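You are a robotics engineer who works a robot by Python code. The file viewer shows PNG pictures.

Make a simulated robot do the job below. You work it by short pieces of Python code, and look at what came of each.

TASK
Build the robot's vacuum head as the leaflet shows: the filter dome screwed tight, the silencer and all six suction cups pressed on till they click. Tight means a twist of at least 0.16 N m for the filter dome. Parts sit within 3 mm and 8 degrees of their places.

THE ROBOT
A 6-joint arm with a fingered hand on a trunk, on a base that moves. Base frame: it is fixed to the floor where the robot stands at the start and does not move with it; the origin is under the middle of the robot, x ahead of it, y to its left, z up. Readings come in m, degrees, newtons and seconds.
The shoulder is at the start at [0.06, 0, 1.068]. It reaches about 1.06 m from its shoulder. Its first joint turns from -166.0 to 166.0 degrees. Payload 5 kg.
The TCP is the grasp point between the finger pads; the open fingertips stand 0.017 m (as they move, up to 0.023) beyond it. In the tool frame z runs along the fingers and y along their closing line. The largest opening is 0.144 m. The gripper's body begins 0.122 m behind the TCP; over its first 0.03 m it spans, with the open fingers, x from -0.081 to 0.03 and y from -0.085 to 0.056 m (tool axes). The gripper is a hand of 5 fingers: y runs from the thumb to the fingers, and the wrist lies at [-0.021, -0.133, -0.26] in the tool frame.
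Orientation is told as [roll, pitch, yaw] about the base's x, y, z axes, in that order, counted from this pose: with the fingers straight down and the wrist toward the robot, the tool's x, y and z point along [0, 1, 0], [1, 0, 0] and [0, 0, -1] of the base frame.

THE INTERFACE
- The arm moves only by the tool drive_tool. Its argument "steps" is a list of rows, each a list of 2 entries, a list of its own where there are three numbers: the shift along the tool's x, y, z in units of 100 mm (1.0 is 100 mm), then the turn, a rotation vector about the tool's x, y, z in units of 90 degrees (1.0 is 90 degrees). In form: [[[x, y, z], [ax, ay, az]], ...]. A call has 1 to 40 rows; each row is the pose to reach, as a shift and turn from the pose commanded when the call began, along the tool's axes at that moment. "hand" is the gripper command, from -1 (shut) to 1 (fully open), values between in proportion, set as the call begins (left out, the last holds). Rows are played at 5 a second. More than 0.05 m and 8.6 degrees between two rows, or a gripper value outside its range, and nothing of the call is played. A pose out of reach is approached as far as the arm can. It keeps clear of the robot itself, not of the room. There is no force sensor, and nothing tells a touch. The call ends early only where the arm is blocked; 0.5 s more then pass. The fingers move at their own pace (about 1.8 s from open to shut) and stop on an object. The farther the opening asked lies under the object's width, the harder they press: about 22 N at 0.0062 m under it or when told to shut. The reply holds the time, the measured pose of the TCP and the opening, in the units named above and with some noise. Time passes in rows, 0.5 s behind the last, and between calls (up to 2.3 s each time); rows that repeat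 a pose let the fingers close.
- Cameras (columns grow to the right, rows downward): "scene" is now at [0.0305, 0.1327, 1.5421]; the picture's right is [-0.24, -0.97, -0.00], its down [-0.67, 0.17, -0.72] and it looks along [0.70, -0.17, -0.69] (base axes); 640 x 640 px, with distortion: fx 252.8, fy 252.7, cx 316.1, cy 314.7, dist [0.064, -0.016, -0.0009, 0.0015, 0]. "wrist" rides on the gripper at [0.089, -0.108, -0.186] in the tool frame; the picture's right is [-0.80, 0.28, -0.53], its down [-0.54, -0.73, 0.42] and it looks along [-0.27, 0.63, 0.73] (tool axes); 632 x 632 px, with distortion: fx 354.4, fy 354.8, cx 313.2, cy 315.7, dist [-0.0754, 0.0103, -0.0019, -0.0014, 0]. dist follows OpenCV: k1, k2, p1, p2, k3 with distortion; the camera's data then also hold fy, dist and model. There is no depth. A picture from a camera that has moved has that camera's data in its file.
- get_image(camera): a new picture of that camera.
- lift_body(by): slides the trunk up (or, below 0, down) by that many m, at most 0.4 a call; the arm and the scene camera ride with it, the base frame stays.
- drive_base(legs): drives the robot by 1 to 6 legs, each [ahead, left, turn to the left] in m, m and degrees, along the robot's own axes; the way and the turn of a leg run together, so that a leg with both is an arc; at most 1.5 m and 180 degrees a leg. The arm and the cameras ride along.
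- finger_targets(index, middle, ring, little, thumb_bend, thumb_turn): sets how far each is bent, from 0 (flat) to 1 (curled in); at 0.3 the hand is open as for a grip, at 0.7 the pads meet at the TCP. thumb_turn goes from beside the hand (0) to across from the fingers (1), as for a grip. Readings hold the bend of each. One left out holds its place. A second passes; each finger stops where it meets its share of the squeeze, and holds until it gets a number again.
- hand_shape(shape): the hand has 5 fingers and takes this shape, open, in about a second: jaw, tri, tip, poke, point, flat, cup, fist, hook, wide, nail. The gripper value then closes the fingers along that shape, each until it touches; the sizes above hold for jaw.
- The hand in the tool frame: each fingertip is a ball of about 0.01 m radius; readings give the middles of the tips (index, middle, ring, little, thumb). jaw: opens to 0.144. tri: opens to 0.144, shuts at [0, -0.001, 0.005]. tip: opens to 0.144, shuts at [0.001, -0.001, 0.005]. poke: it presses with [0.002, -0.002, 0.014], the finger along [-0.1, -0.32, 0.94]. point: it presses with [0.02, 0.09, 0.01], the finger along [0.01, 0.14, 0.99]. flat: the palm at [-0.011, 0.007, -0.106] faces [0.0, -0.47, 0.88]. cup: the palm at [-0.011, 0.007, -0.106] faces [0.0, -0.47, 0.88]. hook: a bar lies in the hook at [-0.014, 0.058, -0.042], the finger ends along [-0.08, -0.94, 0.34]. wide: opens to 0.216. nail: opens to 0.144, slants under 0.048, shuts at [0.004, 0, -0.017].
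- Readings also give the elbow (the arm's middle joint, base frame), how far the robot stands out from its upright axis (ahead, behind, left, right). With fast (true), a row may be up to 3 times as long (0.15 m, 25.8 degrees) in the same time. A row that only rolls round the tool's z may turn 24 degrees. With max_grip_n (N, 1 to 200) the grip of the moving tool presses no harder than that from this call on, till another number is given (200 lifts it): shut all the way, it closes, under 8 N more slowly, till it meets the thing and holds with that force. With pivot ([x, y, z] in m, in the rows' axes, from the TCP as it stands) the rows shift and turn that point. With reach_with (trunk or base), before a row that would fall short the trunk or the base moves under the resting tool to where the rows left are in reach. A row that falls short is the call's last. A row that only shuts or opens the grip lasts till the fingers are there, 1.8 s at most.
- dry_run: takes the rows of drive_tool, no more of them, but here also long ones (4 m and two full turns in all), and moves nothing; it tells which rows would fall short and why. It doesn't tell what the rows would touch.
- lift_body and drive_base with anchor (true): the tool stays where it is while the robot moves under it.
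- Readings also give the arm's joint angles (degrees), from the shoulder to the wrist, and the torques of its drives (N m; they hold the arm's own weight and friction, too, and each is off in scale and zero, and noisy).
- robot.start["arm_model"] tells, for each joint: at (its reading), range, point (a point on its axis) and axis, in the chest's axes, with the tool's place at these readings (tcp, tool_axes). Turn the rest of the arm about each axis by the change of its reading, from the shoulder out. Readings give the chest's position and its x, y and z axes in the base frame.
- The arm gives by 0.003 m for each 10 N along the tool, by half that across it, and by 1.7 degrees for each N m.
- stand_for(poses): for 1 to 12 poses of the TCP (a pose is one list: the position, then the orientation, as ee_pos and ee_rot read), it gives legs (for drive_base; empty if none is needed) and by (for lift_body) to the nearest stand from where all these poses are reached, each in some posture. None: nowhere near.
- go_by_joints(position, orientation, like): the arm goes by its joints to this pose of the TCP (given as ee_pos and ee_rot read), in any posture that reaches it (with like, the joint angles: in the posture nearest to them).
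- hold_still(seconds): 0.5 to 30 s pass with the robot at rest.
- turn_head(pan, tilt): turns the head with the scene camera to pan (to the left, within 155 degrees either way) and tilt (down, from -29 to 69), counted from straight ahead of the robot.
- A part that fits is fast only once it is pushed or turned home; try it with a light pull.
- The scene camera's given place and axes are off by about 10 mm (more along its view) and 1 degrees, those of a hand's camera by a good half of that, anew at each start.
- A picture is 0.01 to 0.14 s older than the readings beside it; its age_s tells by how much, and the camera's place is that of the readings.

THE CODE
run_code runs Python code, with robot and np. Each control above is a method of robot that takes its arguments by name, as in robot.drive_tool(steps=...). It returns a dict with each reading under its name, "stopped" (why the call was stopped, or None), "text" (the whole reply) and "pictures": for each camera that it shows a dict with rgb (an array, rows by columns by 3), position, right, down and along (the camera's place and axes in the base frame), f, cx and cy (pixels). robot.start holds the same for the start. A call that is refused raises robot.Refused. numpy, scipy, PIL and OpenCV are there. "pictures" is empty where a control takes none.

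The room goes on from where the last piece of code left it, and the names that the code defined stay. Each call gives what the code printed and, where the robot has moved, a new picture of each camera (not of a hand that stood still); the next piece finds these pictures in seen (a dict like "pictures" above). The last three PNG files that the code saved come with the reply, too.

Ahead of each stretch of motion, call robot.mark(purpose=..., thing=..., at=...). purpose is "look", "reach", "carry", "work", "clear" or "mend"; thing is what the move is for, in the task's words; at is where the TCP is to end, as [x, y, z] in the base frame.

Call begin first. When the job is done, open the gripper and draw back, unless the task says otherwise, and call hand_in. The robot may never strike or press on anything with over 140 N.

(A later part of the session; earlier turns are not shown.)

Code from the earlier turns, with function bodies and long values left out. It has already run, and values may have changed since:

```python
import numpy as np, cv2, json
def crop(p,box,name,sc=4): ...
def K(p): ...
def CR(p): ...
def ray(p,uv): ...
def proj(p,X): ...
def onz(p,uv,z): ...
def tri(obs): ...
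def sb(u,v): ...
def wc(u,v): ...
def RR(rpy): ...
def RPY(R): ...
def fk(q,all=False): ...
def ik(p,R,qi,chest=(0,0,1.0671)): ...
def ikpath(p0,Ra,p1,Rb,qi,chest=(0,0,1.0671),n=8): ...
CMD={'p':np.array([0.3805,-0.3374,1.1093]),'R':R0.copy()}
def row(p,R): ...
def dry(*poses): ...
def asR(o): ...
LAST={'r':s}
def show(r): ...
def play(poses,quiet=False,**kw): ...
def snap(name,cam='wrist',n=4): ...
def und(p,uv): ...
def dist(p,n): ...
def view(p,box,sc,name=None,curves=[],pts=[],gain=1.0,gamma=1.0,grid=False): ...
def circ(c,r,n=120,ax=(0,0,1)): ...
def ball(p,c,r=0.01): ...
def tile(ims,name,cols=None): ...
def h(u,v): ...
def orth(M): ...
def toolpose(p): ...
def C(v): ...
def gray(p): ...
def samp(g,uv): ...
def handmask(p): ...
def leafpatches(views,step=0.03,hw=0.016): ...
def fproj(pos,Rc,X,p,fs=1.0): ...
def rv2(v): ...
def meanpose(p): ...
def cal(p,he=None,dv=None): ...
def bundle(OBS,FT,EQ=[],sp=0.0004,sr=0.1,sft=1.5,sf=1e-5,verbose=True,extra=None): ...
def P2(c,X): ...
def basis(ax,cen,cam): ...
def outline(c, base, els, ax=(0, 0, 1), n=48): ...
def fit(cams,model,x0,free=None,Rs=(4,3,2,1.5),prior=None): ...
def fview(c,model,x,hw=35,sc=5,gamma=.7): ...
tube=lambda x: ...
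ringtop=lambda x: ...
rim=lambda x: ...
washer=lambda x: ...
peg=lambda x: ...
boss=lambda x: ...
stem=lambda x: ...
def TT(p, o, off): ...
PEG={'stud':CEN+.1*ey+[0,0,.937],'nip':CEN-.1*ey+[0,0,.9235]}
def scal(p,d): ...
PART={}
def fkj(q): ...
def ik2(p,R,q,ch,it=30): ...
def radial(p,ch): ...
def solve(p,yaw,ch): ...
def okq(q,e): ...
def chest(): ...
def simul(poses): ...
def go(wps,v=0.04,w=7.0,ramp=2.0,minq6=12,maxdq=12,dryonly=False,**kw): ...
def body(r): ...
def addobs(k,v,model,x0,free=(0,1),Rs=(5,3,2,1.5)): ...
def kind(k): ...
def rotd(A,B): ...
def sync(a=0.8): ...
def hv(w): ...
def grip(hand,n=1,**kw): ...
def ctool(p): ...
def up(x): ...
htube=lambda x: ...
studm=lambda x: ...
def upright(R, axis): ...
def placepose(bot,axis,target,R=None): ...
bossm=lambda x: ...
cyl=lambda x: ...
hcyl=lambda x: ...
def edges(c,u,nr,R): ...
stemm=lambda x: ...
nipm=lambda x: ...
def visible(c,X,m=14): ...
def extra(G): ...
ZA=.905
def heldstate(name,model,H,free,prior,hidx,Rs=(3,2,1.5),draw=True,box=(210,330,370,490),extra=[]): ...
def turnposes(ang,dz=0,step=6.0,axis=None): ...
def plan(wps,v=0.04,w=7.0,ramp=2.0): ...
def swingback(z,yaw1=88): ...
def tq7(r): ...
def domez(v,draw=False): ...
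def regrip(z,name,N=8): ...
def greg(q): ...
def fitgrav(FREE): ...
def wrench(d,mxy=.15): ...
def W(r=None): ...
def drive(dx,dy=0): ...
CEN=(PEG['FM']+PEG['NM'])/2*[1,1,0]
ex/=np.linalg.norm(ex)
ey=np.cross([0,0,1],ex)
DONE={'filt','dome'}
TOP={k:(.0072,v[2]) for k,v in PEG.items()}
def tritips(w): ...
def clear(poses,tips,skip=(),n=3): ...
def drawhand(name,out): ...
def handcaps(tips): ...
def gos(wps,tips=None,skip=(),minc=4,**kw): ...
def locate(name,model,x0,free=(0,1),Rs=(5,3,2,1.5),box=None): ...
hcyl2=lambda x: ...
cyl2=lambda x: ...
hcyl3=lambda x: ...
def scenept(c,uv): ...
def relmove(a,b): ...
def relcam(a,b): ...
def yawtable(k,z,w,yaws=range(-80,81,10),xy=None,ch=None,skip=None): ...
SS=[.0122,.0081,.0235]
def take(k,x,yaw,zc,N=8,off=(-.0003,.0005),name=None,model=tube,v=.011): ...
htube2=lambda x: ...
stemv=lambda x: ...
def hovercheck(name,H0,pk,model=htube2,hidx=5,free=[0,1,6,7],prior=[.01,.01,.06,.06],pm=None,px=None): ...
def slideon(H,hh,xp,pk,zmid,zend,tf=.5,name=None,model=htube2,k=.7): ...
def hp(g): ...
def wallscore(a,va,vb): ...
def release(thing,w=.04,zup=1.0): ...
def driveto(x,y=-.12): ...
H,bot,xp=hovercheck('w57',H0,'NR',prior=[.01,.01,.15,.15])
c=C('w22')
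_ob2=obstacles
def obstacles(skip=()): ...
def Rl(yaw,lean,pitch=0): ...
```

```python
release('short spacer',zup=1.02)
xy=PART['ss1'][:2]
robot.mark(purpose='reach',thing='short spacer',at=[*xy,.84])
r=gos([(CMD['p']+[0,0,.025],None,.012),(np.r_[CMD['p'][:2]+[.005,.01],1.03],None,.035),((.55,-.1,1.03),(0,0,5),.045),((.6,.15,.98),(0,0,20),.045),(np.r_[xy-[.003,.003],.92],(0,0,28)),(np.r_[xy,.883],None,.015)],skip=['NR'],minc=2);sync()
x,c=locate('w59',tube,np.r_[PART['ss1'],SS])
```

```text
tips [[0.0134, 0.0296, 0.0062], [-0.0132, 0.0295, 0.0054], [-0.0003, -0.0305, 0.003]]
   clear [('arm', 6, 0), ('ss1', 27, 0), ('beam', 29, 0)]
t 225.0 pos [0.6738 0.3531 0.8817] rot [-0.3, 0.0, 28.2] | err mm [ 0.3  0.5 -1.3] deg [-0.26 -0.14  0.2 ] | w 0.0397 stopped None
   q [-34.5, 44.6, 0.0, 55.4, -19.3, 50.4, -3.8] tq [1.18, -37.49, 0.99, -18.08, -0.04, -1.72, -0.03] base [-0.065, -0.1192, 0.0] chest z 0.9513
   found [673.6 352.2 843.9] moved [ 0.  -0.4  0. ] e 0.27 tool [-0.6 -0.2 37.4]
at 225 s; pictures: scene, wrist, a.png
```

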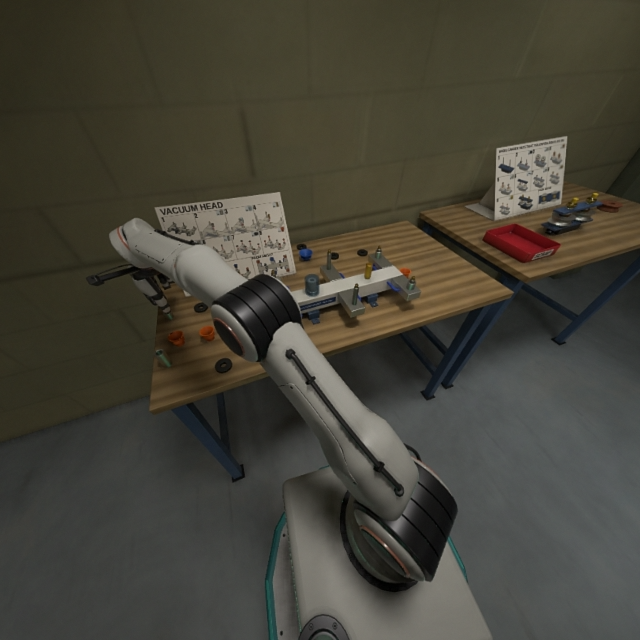

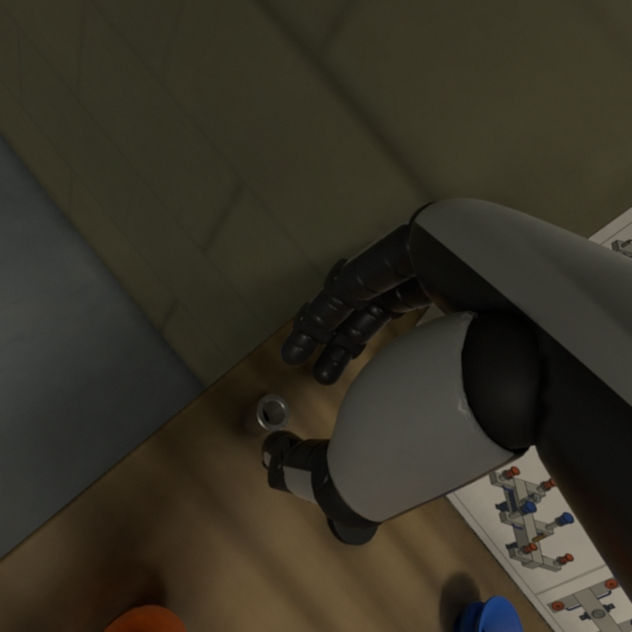

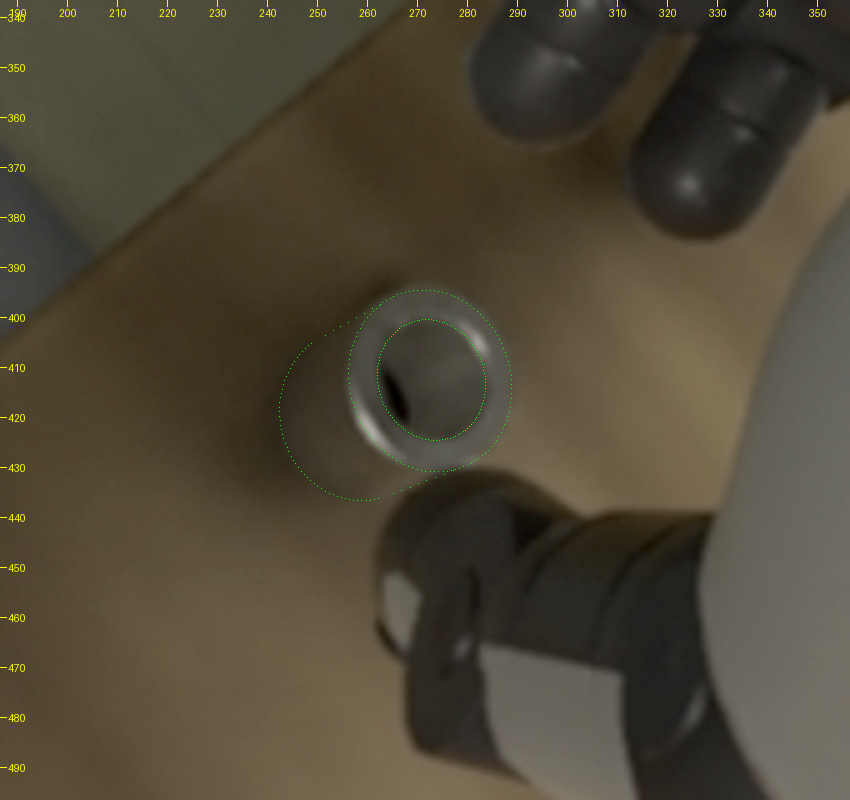

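```python
x2,c=take('ss1',x,28,.8345,name='w60')
if not .011<LAST['r']['gripper_width']<.021: raise RuntimeError('grip')
H0=np.r_[c['TR'].T@(x2[:3]-c['T']),SS,0,0]
robot.mark(purpose='carry',thing='short spacer',at=[*PEG['FL'][:2],.925])
r=gos([(CMD['p']+[0,0,.035],None,.015),((.655,.3,.94),(0,0,25)),((.66,.1,1.0),(0,0,15)),(np.r_[PEG['FL'][:2],1.002],(0,0,10)),(np.r_[PEG['FL'][:2],.998],None,.01)],v=.036,minc=2);sync()
H,bot,xp=hovercheck('w61',H0,'FL',prior=[.01,.01,.1,.1])
```

```text
clear [('o1', 60, 9), ('w4', 61, 8), ('leaflet', 65, 2)]
t 226.6 pos [0.6732 0.3507 0.8398] rot [-0.3, 0.1, 27.9] | err mm [ 0.2 -1.5  0.3] deg [-0.31 -0.05 -0.1 ] | w 0.0397 stopped None
   q [-34.5, 45.5, 0.0, 59.7, -18.1, 44.3, -1.2] tq [0.83, -37.4, 0.87, -18.82, -0.21, -1.79, -0.04] base [-0.065, -0.1192, 0.0] chest z 0.9512
   F [-0.5 -0.7  0.8] M [-0.01 -0.02  0.03]
t 228.1 pos [0.6732 0.3507 0.8399] rot [-0.3, 0.2, 27.9] | err mm [ 0.2 -1.   0.3] deg [-0.12  0.09 -0.09] | w 0.0163 stopped None
   q [-34.5, 45.5, 0.0, 59.7, -18.2, 44.3, -1.2] tq [0.64, -37.49, 1.32, -18.86, -0.06, -1.7, -0.03] base [-0.065, -0.1192, 0.0] chest z 0.9512
   tips [[0.0122, 0.0192, 0.0059], [-0.0107, 0.0154, 0.0047], [-0.0001, -0.0209, 0.0045]]
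   F [-1.  -0.6  1. ] M [0.03 0.02 0.06]
   found [673.1 353.  843.9] moved [-0.4  0.8  0. ] e 0.25 tool [ 1.1  0.7 -4.2]
   clear [('FL', 34, 2), ('w4', 61, 8), ('o1', 68, 9)]
t 232.7 pos [ 0.6645 -0.009   0.9961] rot [0.1, 0.2, 10.2] | err mm [-0.4  0.4 -1.9] deg [0.06 0.21 0.2 ] | w 0.015 stopped None
   q [-6.8, 15.2, 0.0, 83.8, -10.6, 51.5, -18.3] tq [0.8, -26.73, 1.44, -19.41, 0.26, -1.63, 0.03] base [-0.065, -0.1192, 0.0] chest z 0.9508
   held [ 1.   1.3 -4.2] tilt [-0.5  0.1] bot [ 1.2  1.3 19.3] e 0.18 | peg off [-0.8  0.5] e 0.13
at 233 s; pictures: scene, wrist, a.png
```

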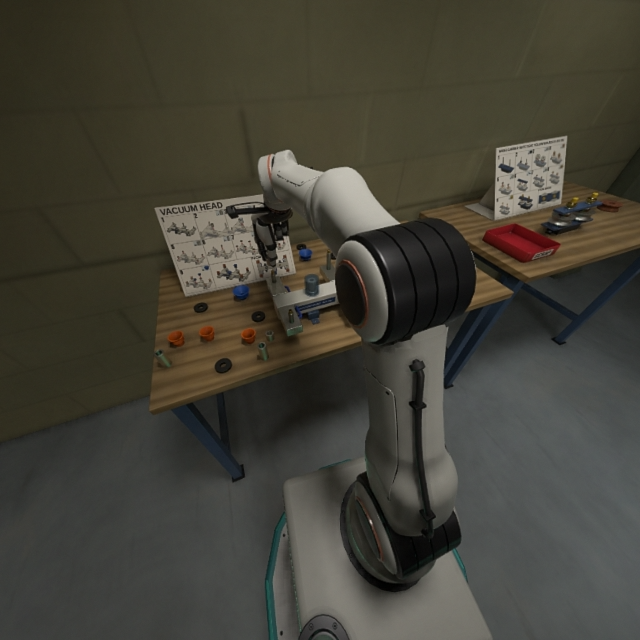

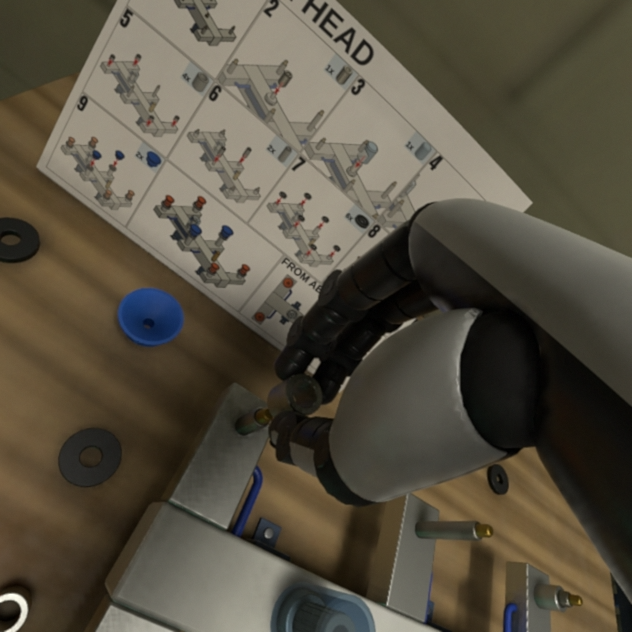

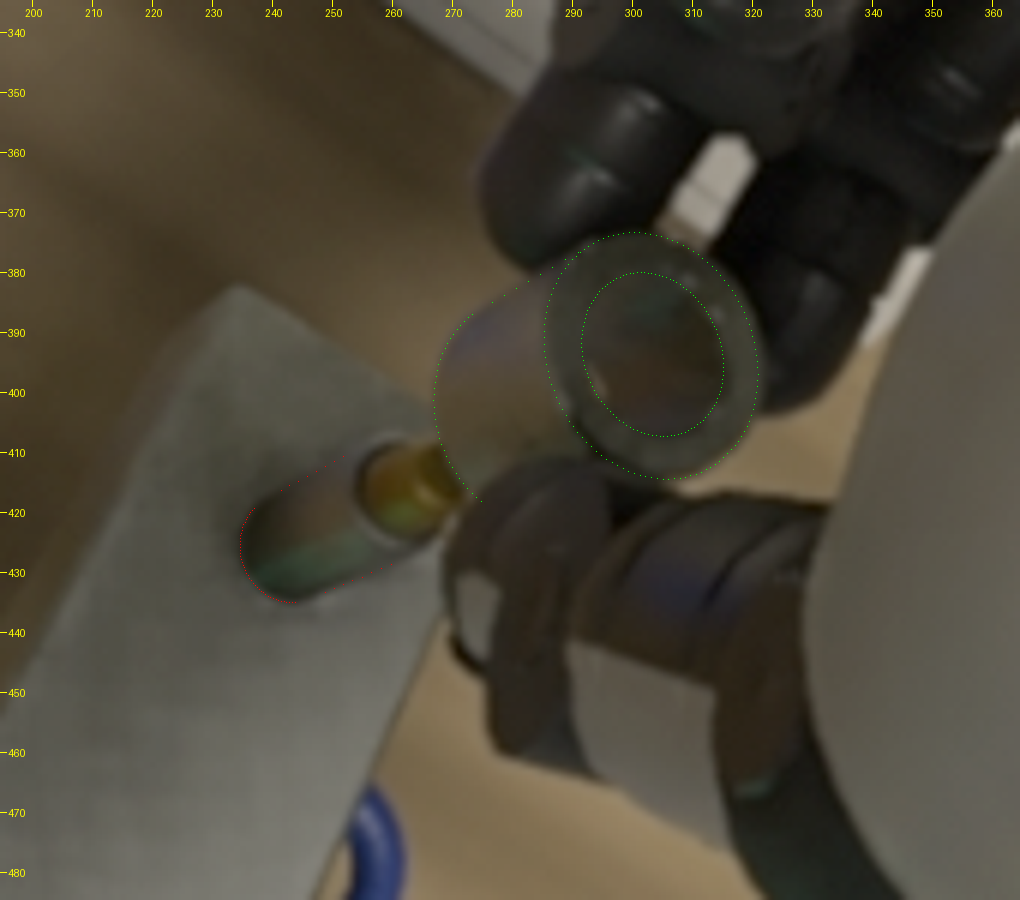

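```python
ok=slideon(H,.0235,xp,'FL',.931,.9062)
if not ok: raise RuntimeError('blocked')
Hn,b,c=heldstate('w62',htube2,H,[0,1,6,7],[.01,.01,.06,.06],5)
TOP['FL']=(.0122,.95)
release('short spacer')
robot.mark(purpose='reach',thing='short spacer',at=[*PART['ss2'][:2],.84])
r=gos([(CMD['p']+[0,0,.025],None,.012),(np.r_[CMD['p'][:2],.99],None,.03),((.57,.04,.995),Rl(22,10))],skip=['FL'],minc=2);sync()
r=robot.hand_shape(shape='tip');LAST['r']=r;print(r['fingertips'],r['bend'],r['gripper_width'])
snap('s63','scene');snap('w63')
```

```text
t 235.0 pos [ 0.6633 -0.0117  0.9501] rot [-0.2, -0.2, 9.8] | err mm [ 0.  -1.3 -0.2] deg [ 0.08 -0.15 -0.28] | w 0.015 stopped None
   q [-6.8, 15.7, 0.0, 89.6, -8.7, 43.6, -15.7] tq [0.39, -28.11, 1.02, -18.69, 0.31, -1.77, 0.06] base [-0.065, -0.1192, 0.0] chest z 0.9508
   F [-0.4  0.3  0.5] M [-0.03 -0.04 -0.05]
t 236.5 pos [ 0.6641 -0.011   0.927 ] rot [-0.3, -0.2, 9.8] | err mm [ 0.8 -0.6  1.5] deg [-0.02 -0.17 -0.28] | w 0.015 stopped None
   q [-6.9, 16.5, 0.0, 91.8, -7.5, 39.9, -14.9] tq [0.73, -27.72, 1.36, -18.29, 0.36, -1.76, 0.01] base [-0.065, -0.1192, 0.0] chest z 0.9509
   F [-0.1  0.1 -0.1] M [ 0.05 -0.02  0.03]
   held [ 0.3  1.8 -4.2] tilt [-2.4  2.3] e 0.18 | bottom [665.4  -9.1 907.6] lean [ 2.4 -1.9] T-cmd [ 1.5 -0.1  1.4]
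   tips [[0.0116, 0.0294, 0.0062], [-0.0133, 0.0305, 0.0065], [0.0004, -0.0305, 0.0039]]
   clear [('arm', 6, 0), ('beam', 31, 8), ('stud', 72, 10)]
t 240.3 pos [0.5689 0.0418 0.9947] rot [-10.2, -0.1, 22.1] | err mm [-1.1  1.8 -0.3] deg [-0.15 -0.17  0.1 ] | w 0.0393 stopped None
   q [-16.8, 1.3, 0.0, 100.9, -19.7, 46.5, -16.7] tq [1.05, -20.91, 1.32, -19.57, -0.01, -1.76, 0.07] base [-0.065, -0.1192, 0.0] chest z 0.9508
[[0.0006, 0.081, 0.0041], [-0.0131, -0.0054, -0.0637], [-0.034, -0.0102, -0.0786], [-0.0505, -0.0116, -0.0871], [-0.0006, -0.0808, 0.0034]] [0.3, 0.92, 0.95, 0.96, 0.34, 0.98] 0.1303
at 242 s; pictures: scene, wrist, a.png
```

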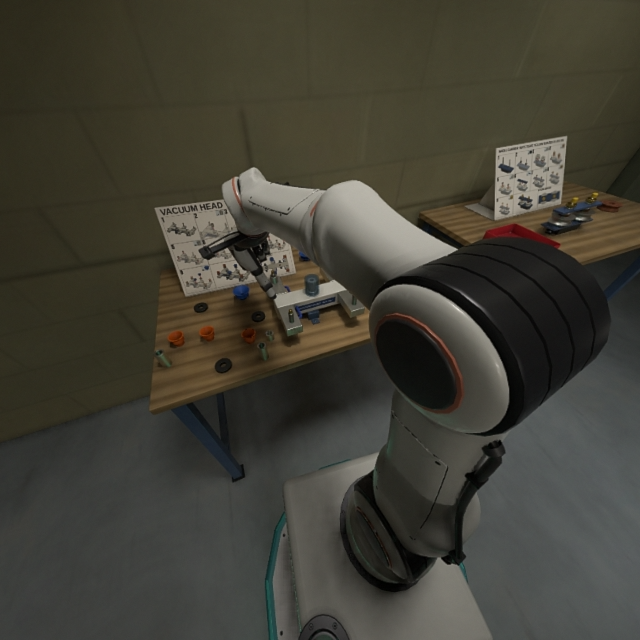

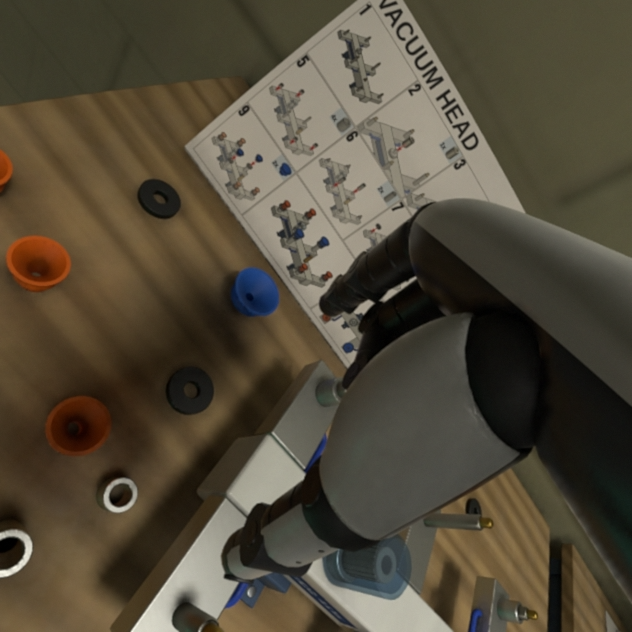

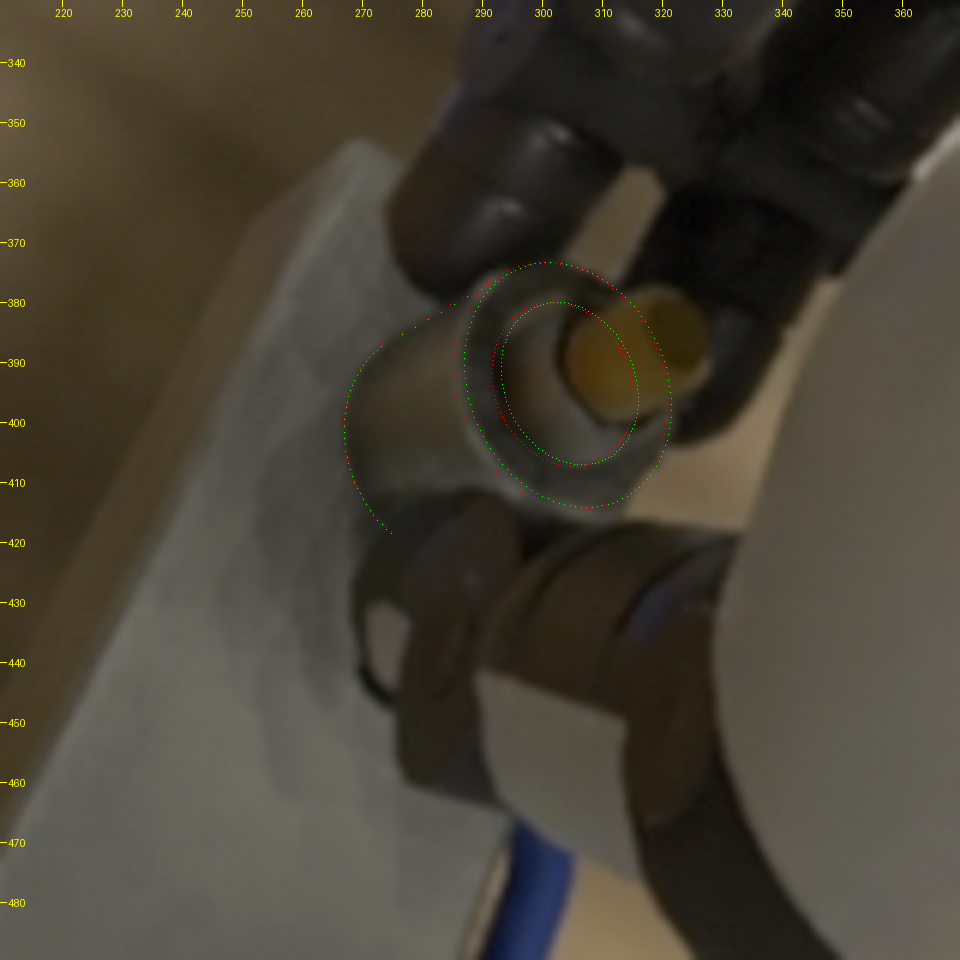

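```python
def tiptips(w): return [[.001,w/2+.0105,.005],[-.013,-.005,-.064],[-.035,-.01,-.078],[-.052,-.012,-.087],[0,-w/2-.011,.004]]
for lean in (18,22,26):
    out=[]
    for yw in range(15,41,5):
        R=Rl(yw,lean);g=np.r_[PART['ss2'][:2],.8365]-R@np.array([0,0,.005])
        cl=clear([(g+[0,0,dz],R) for dz in (0,.015,.03,.05)],tiptips(.036),skip=['ss2'],n=2);q,e=ik2(g,R,solve(g,yw,chest())[0],chest());out.append(f'{yw}:'+'/'.join(f'{a[1]}{a[0]}.{a[2]}' for a in cl)+f'(q6 {q[5]:.0f})')
    print(lean,' '.join(out))
```

```text
18 15:-1arm.7/4beam.7(q6 33) 20:1arm.7/3beam.7(q6 28) 25:3arm.7/4beam.7(q6 24) 30:5arm.7/6beam.7(q6 20) 35:4o3.0/8beam.7(q6 16) 40:0o3.0/10beam.7(q6 15)
22 15:4arm.7/4ls2.9(q6 37) 20:6arm.7/7ls2.9(q6 32) 25:8arm.7/9ls2.9(q6 27) 30:5o3.0/10arm.7(q6 22) 35:2o3.0/13arm.7(q6 17) 40:-1o3.0/16beam.7(q6 14)
26 15:1ls2.9/10arm.7(q6 42) 20:4ls2.9/12o3.0(q6 36) 25:6ls2.9/7o3.0(q6 31) 30:3o3.0/8ls2.10(q6 25) 35:0o3.0/10ls2.10(q6 20) 40:-3o3.0/12ls2.10(q6 15)
at 242 s; pictures: none, as the robot has not moved
```

```python
Rg=Rl(25,22);g=np.r_[PART['ss2'][:2],.8365]-Rg@np.array([0,0,.005])
r=gos([(g+[.02,.012,.15],Rl(24,17),.015),(g+[0,0.004,.085],Rg,.018),(g+[0,0,.04],Rg,.012)],hand=hv(.036),tips=tiptips(.04));sync();W();print(r['fingertips'])
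x,c=locate('w64',tube,np.r_[PART['ss2'],SS]);snap('s64','scene');tile(drawhand('s64',0),'b.png')
```

```text
clear [('arm', 22, 8), ('ss2', 26, 0), ('o3', 26, 0)]
t 244.8 pos [0.4917 0.0367 0.8814] rot [-22.1, 0.1, 25.2] | err mm [-0.1 -2.8  0.3] deg [-0.13  0.05  0.2 ] | w 0.0356 stopped None
   q [-26.4, -5.2, 0.0, 125.9, -51.1, 31.4, 19.1] tq [1.21, -17.55, 1.34, -17.38, -0.78, -1.19, 0.12] base [-0.065, -0.1192, 0.0] chest z 0.9508
   F [ 0.6 -0.4 -0.2] M [ 0.07 -0.03 -0.04]
[[-0.0008, 0.0273, 0.0055], [-0.0112, -0.0051, -0.0676], [-0.0359, -0.01, -0.0784], [-0.0505, -0.0116, -0.0871], [0.0001, -0.0286, 0.0043]]
   found [492.3  38.  843.9] moved [-0.2  0.2  0. ] e 0.32 tool [14.2  0.8 34.3]
at 245 s; pictures: scene, wrist, a.png, b.png
```

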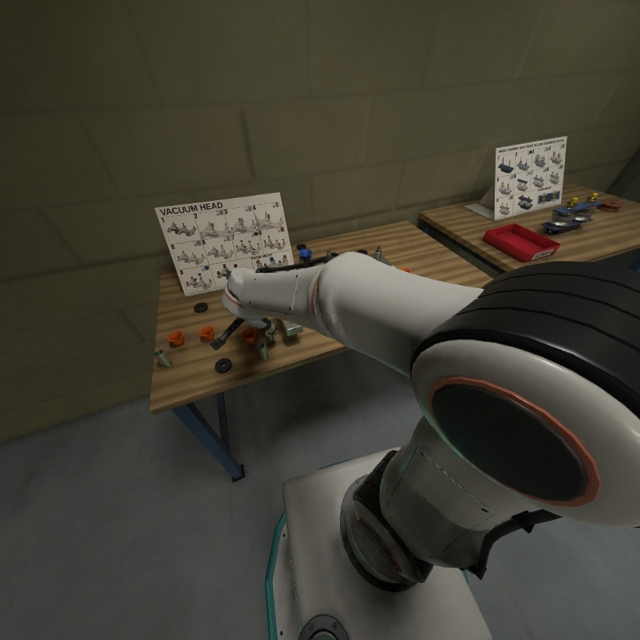

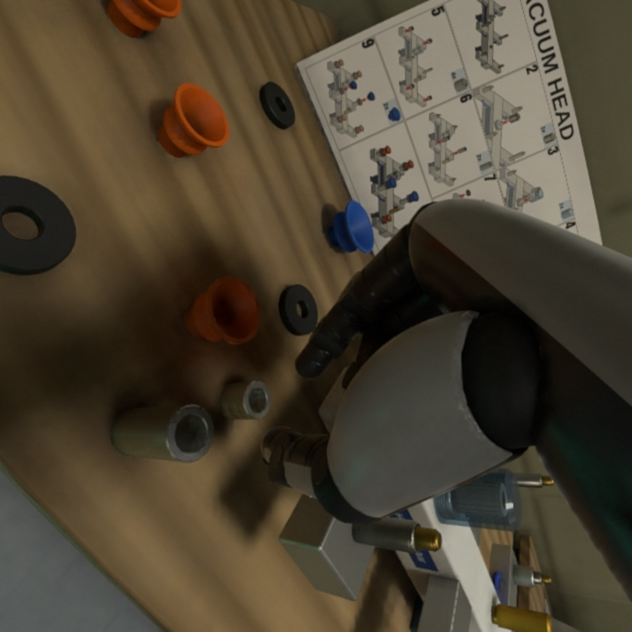

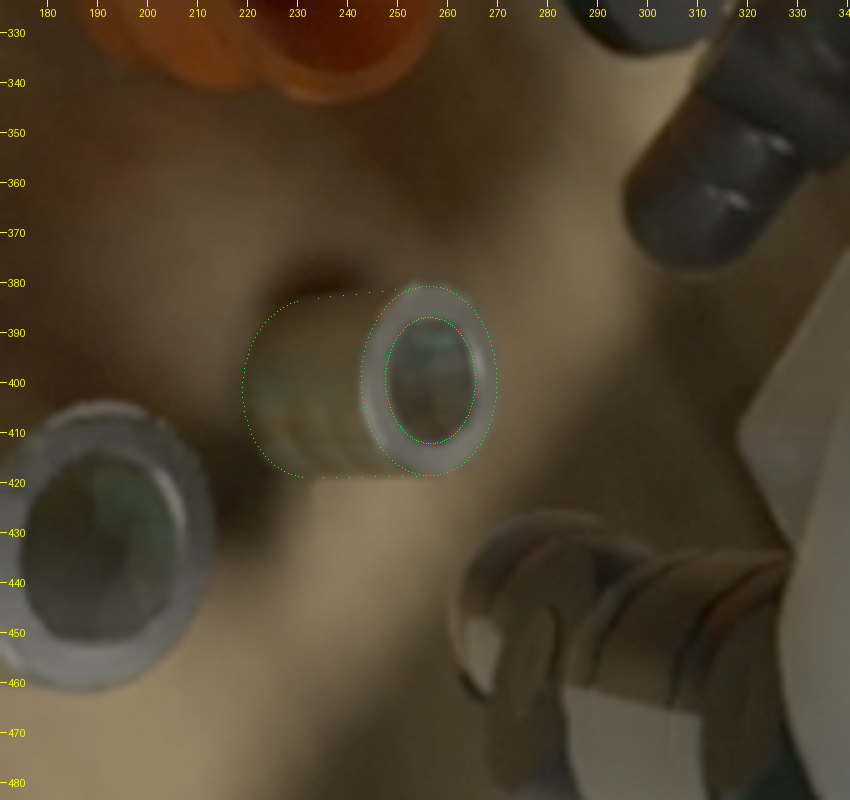

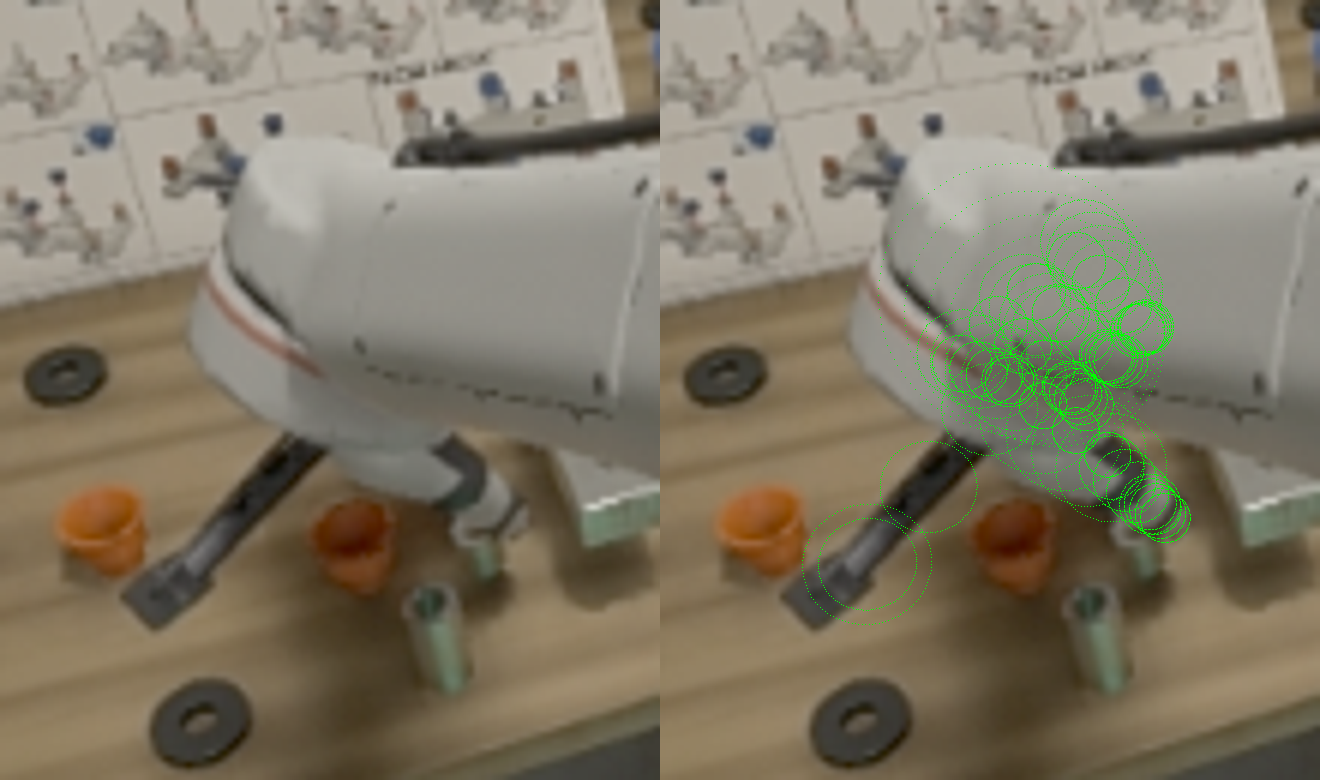

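```python
PART['ss2']=x[:3].copy();g=np.r_[x[:2],.8362]-Rg@np.array([-.0003,-.0005,.005])
r=gos([(g,Rg,.007)],skip=['ss2']);w=W();sync()
x,c=locate('w65',tube,x,Rs=(3,2,1.5));print(c['TR'].T@(np.r_[x[:2],.8362]-c['T']),r['fingertips'])
```

```text
clear [('arm', 9, 7), ('ls2', 9, 9), ('o3', 10, 0)]
t 246.9 pos [0.492  0.0391 0.8402] rot [-21.8, 0.0, 24.9] | err mm [ 0.1 -1.1 -0.5] deg [ 0.18  0.08 -0.1 ] | w 0.0356 stopped None
   q [-26.7, -1.5, 0.0, 128.5, -60.1, 26.8, 32.2] tq [0.22, -18.16, 1.24, -16.76, -0.85, -0.63, 0.08] base [-0.065, -0.1192, 0.0] chest z 0.9508
   F [-0.5  0.1  0.5] M [-0.1  -0.05 -0.06]
   found [492.3  37.5 843.9] moved [-0.  -0.5  0. ] e 0.34 tool [-3.7 -0.4 -2.6]
[-0.0009 -0.0004  0.0045] [[-0.0008, 0.0273, 0.0055], [-0.0112, -0.0051, -0.0676], [-0.0359, -0.01, -0.0784], [-0.0505, -0.0116, -0.0871], [0.0001, -0.0286, 0.0043]]
at 247 s; pictures: scene, wrist, a.png
```

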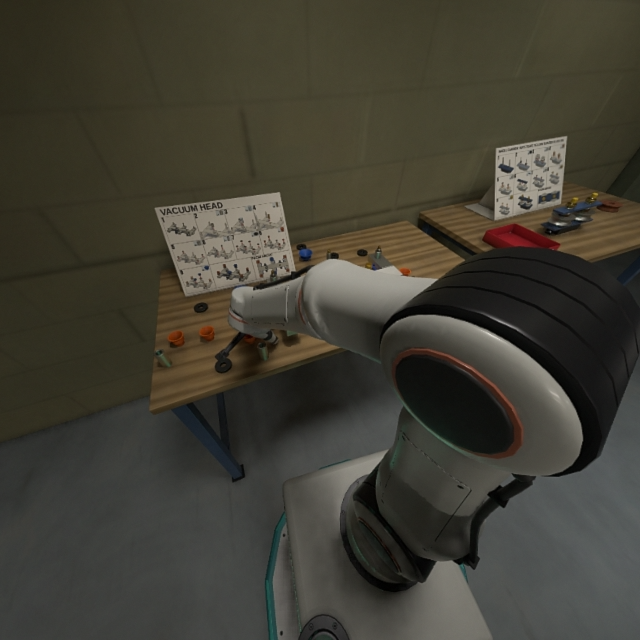

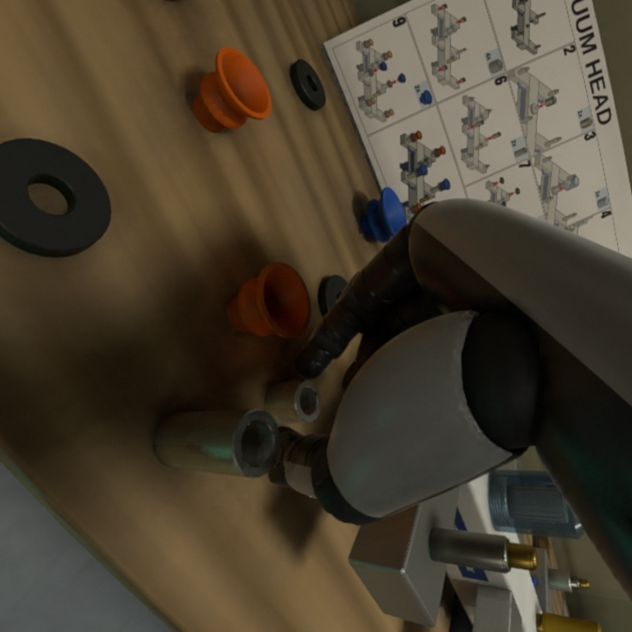

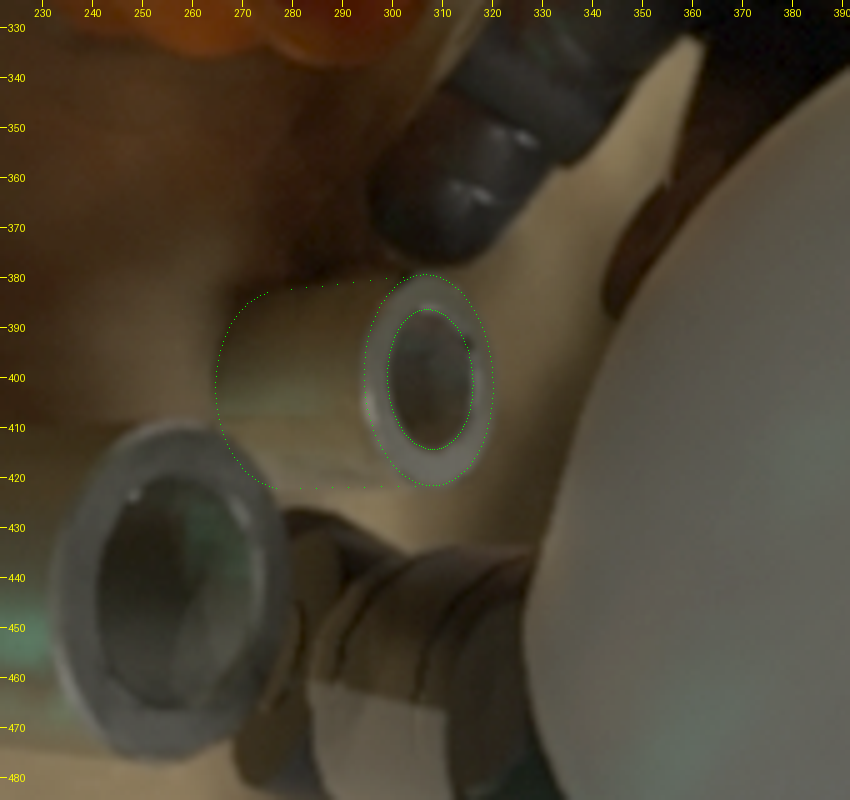

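```python
r=grip(-1,max_grip_n=8);W()
x2,c=locate('w66',tube,x,Rs=(3,2,1.5));DONE.add('ss2')
if not .018<r['gripper_width']<.028: raise RuntimeError('grip')
a_=c['TR'].T@np.array([0,0,1.]);H0=np.r_[c['TR'].T@(x2[:3]-c['T']),SS,a_[0]/-a_[2],a_[1]/-a_[2]]
robot.mark(purpose='carry',thing='short spacer',at=[*PEG['NL'][:2],.925])
tgt=np.r_[PEG['NL'][:2],.995]-Rg@np.array([0,0,.005])
r=gos([(CMD['p']+[0,0,.05],None,.01),(CMD['p']+[0,0,.145],None,.025),(tgt,Rg,.025)]);sync()
p=snap('w67');ct=ctool(p);Hq,e=fit([ct],htube2,H0,free=[0,1,6,7],prior=[.01,.01,.2,.2]);print(np.degrees(np.arctan(H0[-2:])),np.degrees(np.arctan(Hq[-2:])))
H,bot,xp=hovercheck('w67',H0,'NL',prior=[.01,.01,.15,.15]);print(LAST['r']['fingertips'])
```

```text
t 248.4 pos [0.492  0.0391 0.8404] rot [-21.8, 0.0, 24.9] | err mm [ 0.3 -0.8  0.2] deg [0.04 0.03 0.03] | w 0.0209 stopped None
   q [-26.7, -1.5, 0.0, 128.5, -60.1, 26.8, 32.2] tq [0.55, -17.85, 1.27, -16.65, -0.75, -0.74, 0.03] base [-0.065, -0.1192, 0.0] chest z 0.9507
   tips [[0.001, 0.0198, 0.0051], [-0.0121, -0.0047, -0.0751], [0.0007, -0.0203, 0.0043]]
   F [ 0.1  0.  -0.4] M [-0.04 -0.01  0.03]
   found [494.5  37.9 843.9] moved [2.2 0.4 0. ] e 0.36 tool [-4.2  1.8 -2.3]
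   clear [('o3', 7, 0), ('arm', 9, 7), ('beam', 10, 7)]
t 252.1 pos [ 0.466  -0.0314  1.0003] rot [-21.8, 0.0, 24.9] | err mm [ 0.5 -0.7  0.7] deg [ 0.18  0.08 -0.1 ] | w 0.0191 stopped None
   q [-17.9, -19.1, 0.0, 121.3, -32.4, 45.4, -14.7] tq [0.1, -12.39, 1.26, -19.12, -0.63, -1.75, 0.18] base [-0.065, -0.1192, 0.0] chest z 0.9508
[-21.8245   0.0233] [-23.1147   2.0785]
   held [-3.8  1.5 -2.3] tilt [-24.3   2.1] bot [ 5.4  0.7 19.3] e 0.32 | peg off [-0.7 -0.5] e 0.15
[[0.0014, 0.02, 0.0053], [-0.0125, -0.0046, -0.0834], [-0.0357, -0.0062, -0.0931], [-0.0521, -0.0081, -0.0996], [0.0007, -0.0203, 0.0043]]
at 252 s; pictures: scene, wrist, a.png
```

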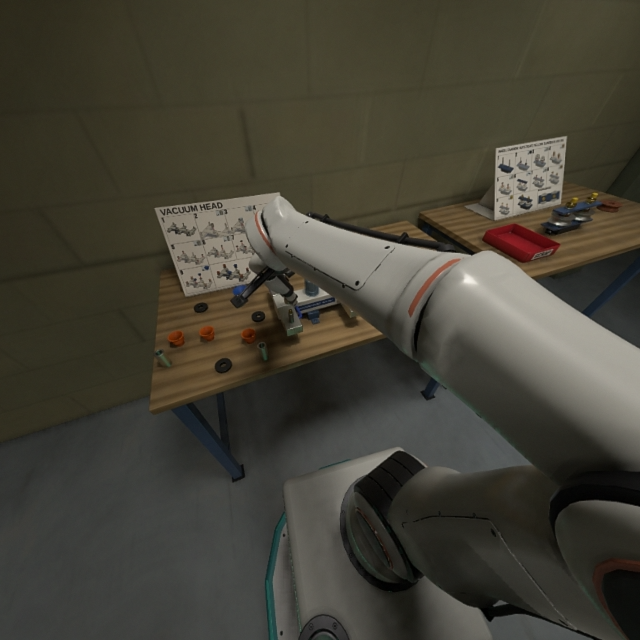

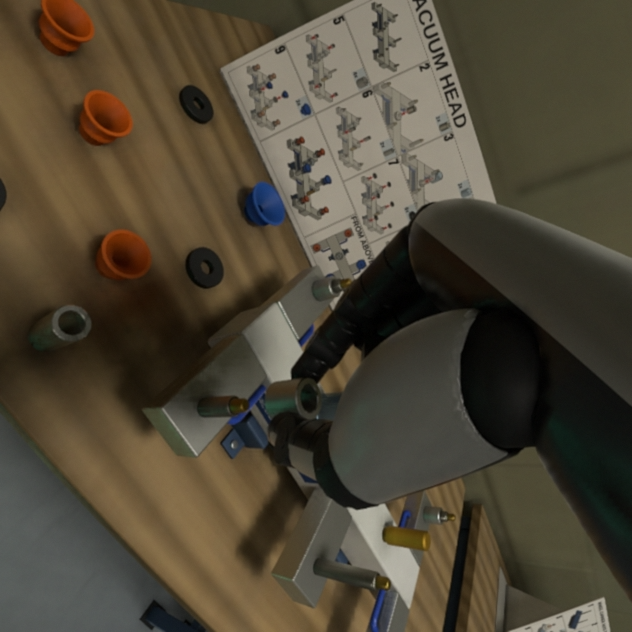

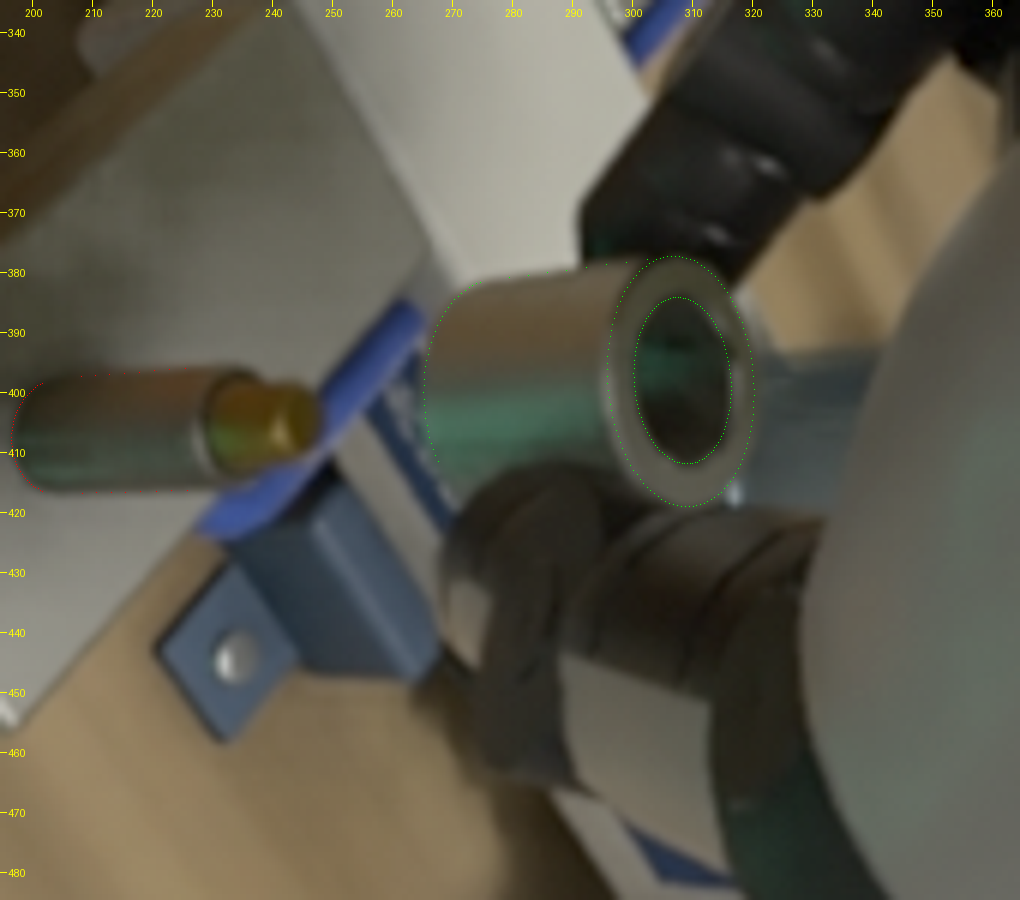

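```python
Hm=H.copy();mid=H[:3]-up(H)*.0235/2;Hm[-2:]=(H[-2:]+H0[-2:])/2;Hm[:3]=mid+up(Hm)*.0235/2
ok=slideon(Hm,.0235,xp,'NL',.931,.9062,tf=1)
Hn,b,c=heldstate('w68',htube2,H,[0,1,6,7],[.01,.01,.06,.06],5)
```

```text
t 254.2 pos [ 0.4639 -0.0323  0.9504] rot [-22.6, -0.8, 24.8] | err mm [ 0.2 -1.3 -0.5] deg [-0.23  0.08 -0.11] | w 0.019 stopped None
   q [-18.2, -18.5, 0.0, 128.3, -36.0, 36.6, -5.4] tq [0.23, -12.65, 1.41, -17.77, -0.61, -1.57, 0.11] base [-0.065, -0.1192, 0.0] chest z 0.9508
   F [-1.6  0.2 -0. ] M [-0.04 -0.09 -0.02]
t 255.5 pos [ 0.4653 -0.0311  0.9249] rot [-22.6, -0.8, 24.9] | err mm [ 1.6 -0.1 -1.2] deg [-0.23  0.08 -0.01] | w 0.019 stopped None
   q [-18.2, -17.1, 0.0, 130.7, -38.0, 32.6, -1.0] tq [1.23, -12.96, 1.84, -17.64, -0.68, -1.58, 0.12] base [-0.065, -0.1192, 0.0] chest z 0.9508
   F [-0.1 -0.9 -0.4] M [ 0.03 -0.08 -0.08]
   held [-3.7  2.  -2.3] tilt [-27.7   4.8] e 0.23 | bottom [465.8 -32.3 905.3] lean [ 4.5 -1.4] T-cmd [ 1.2 -0.4 -0.9]
at 256 s; pictures: scene, wrist, a.png
```

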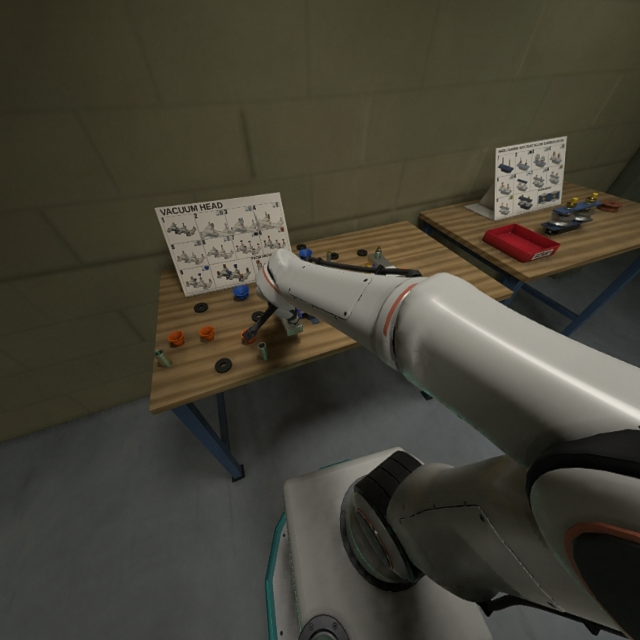

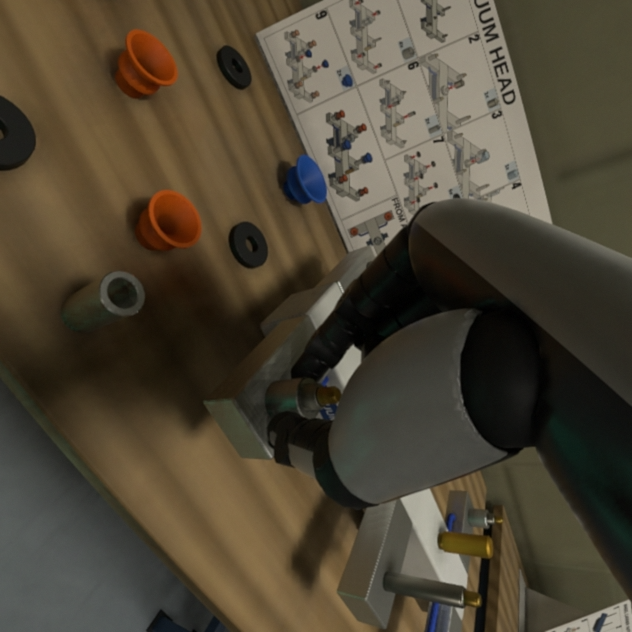

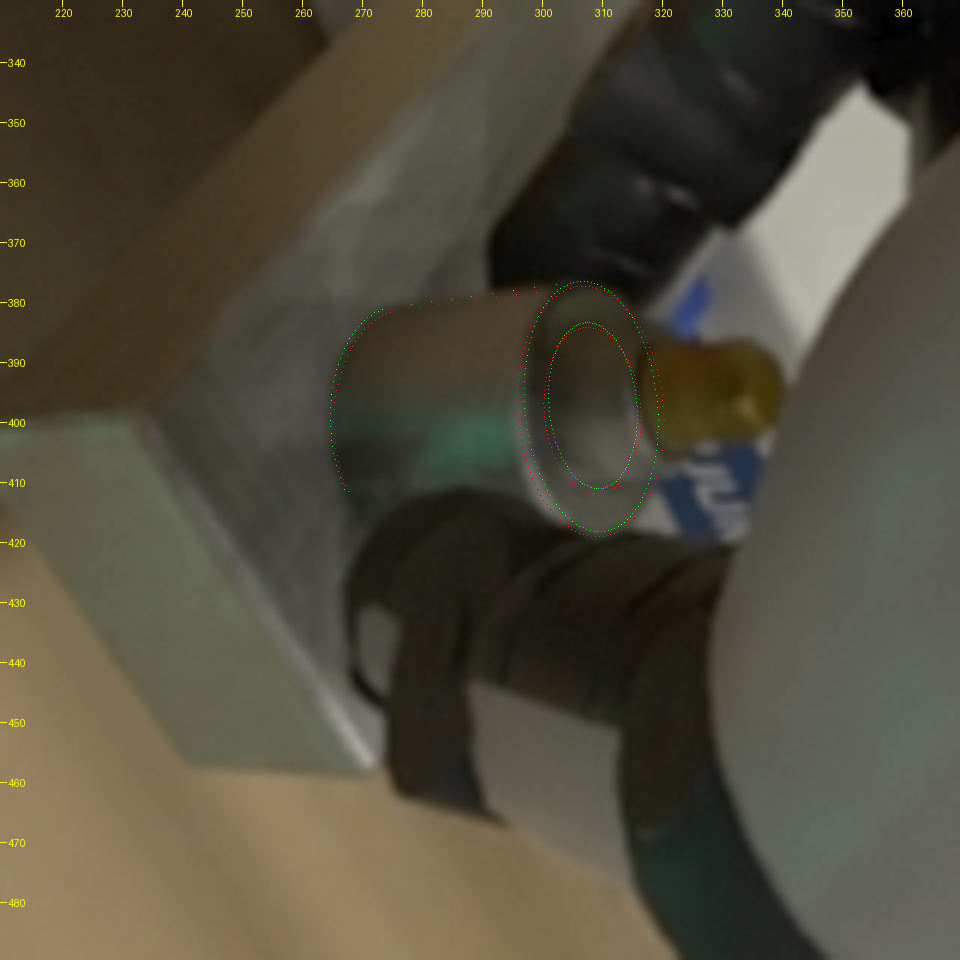

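```python
TOP['NL']=(.0122,.95)
def yawtable(k,z,tips,yaws=range(-80,81,10),xy=None,ch=None,skip=None,lean=0):
    xy=PART[k][:2] if xy is None else xy;out=[]
    for yw in yaws:
        q,e=solve(np.r_[xy,z],yw,chest() if ch is None else ch);R=Rl(yw,lean);q,e=ik2(np.r_[xy,z],R,q,chest() if ch is None else np.array(ch))
        if okq(q,e):
            cl=clear([(np.r_[xy,zz],R) for zz in (z,z+.02,z+.05)],tips,skip=[k] if skip is None else skip,n=1);out.append(f'{yw}:{cl[0][1]}{cl[0][0]}.{cl[0][2]}')
    print(k,lean,' '.join(out))
for k in ['ls2','ls1']:
    cs=[C(v) for v in (['w63','w64','w67'] if k=='ls2' else ['w12','w13'])];x,e=fit(cs,tube,[*PART[k][:2],.8742,.0122,.0081,.0535],free=[0,1,2,5]);print(k,x,e);PART[k]=x[:3]
yawtable('ls2',.862,tiptips(.04));yawtable('ls1',.862,tiptips(.04))
```

```text
ls2 [0.4251 0.0627 0.8742 0.0122 0.0081 0.0543] 0.18579900383887135
ls1 [0.4726 0.3316 0.8773 0.0122 0.0081 0.0529] 0.2331320689872459
ls2 0 -80:2arm.1 -70:5arm.1 -60:10arm.1 -50:16arm.1 -40:24arm.5 -30:19NL.13 -20:11NL.13 -10:6NL.13 0:6NL.13 10:10arm.7 20:14arm.7 30:16o3.0 40:18o3.0 50:21o3.0 60:26o3.0 70:27arm.10 80:21arm.10
ls1 0 -80:34o1.0 -70:28o1.0 -60:22o1.0 -50:17o1.0 -40:13o1.0 -30:12o1.0 -20:11o1.0 -10:12o1.0 0:15o1.0 10:20o1.0 20:25o1.0 30:30o1.0 40:35o1.0 50:41o1.0 60:46o1.0 70:48o1.7 80:45o1.8
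at 256 s; pictures: none, as the robot has not moved
```

```python
LS=[.0122,.0081,.0537]
release('short spacer',w=.04,zup=.985)
xy=PART['ls2'][:2]
robot.mark(purpose='reach',thing='long spacer',at=[*xy,.862])
r=gos([(CMD['p']+[0,0,.025],None,.012),(np.r_[CMD['p'][:2],.985],None,.025),(np.r_[xy+[.005,-.01],.98],Rl(36,5),.025),(np.r_[xy,.94],(0,0,40),.02),(np.r_[xy,.915],None,.015)],skip=['NL'],minc=2,w=5);sync()
x,c=locate('w69',tube,np.r_[xy,.8744,LS])
```

```text
tips [[-0.0004, 0.0293, 0.0063], [-0.0117, -0.0053, -0.0677], [0.0003, -0.0308, 0.0038]]
   clear [('arm', 6, 0), ('ls2', 27, 0), ('beam', 35, 0)]
t 260.5 pos [0.4253 0.0613 0.9144] rot [0.0, -0.3, 40.2] | err mm [ 0.2 -1.4 -0.6] deg [ 0.19 -0.23  0.2 ] | w 0.0374 stopped None
   q [-12.9, -13.6, 0.0, 127.2, 17.8, 41.5, -56.8] tq [0.02, -13.97, 1.08, -18.33, 1.17, -0.93, 0.03] base [-0.065, -0.1192, 0.0] chest z 0.9508
   found [425.8  63.  874.4] moved [0.7 0.3 0. ] e 0.38 tool [ 0.1  0.5 40.5]
at 260 s; pictures: scene, wrist, a.png
```

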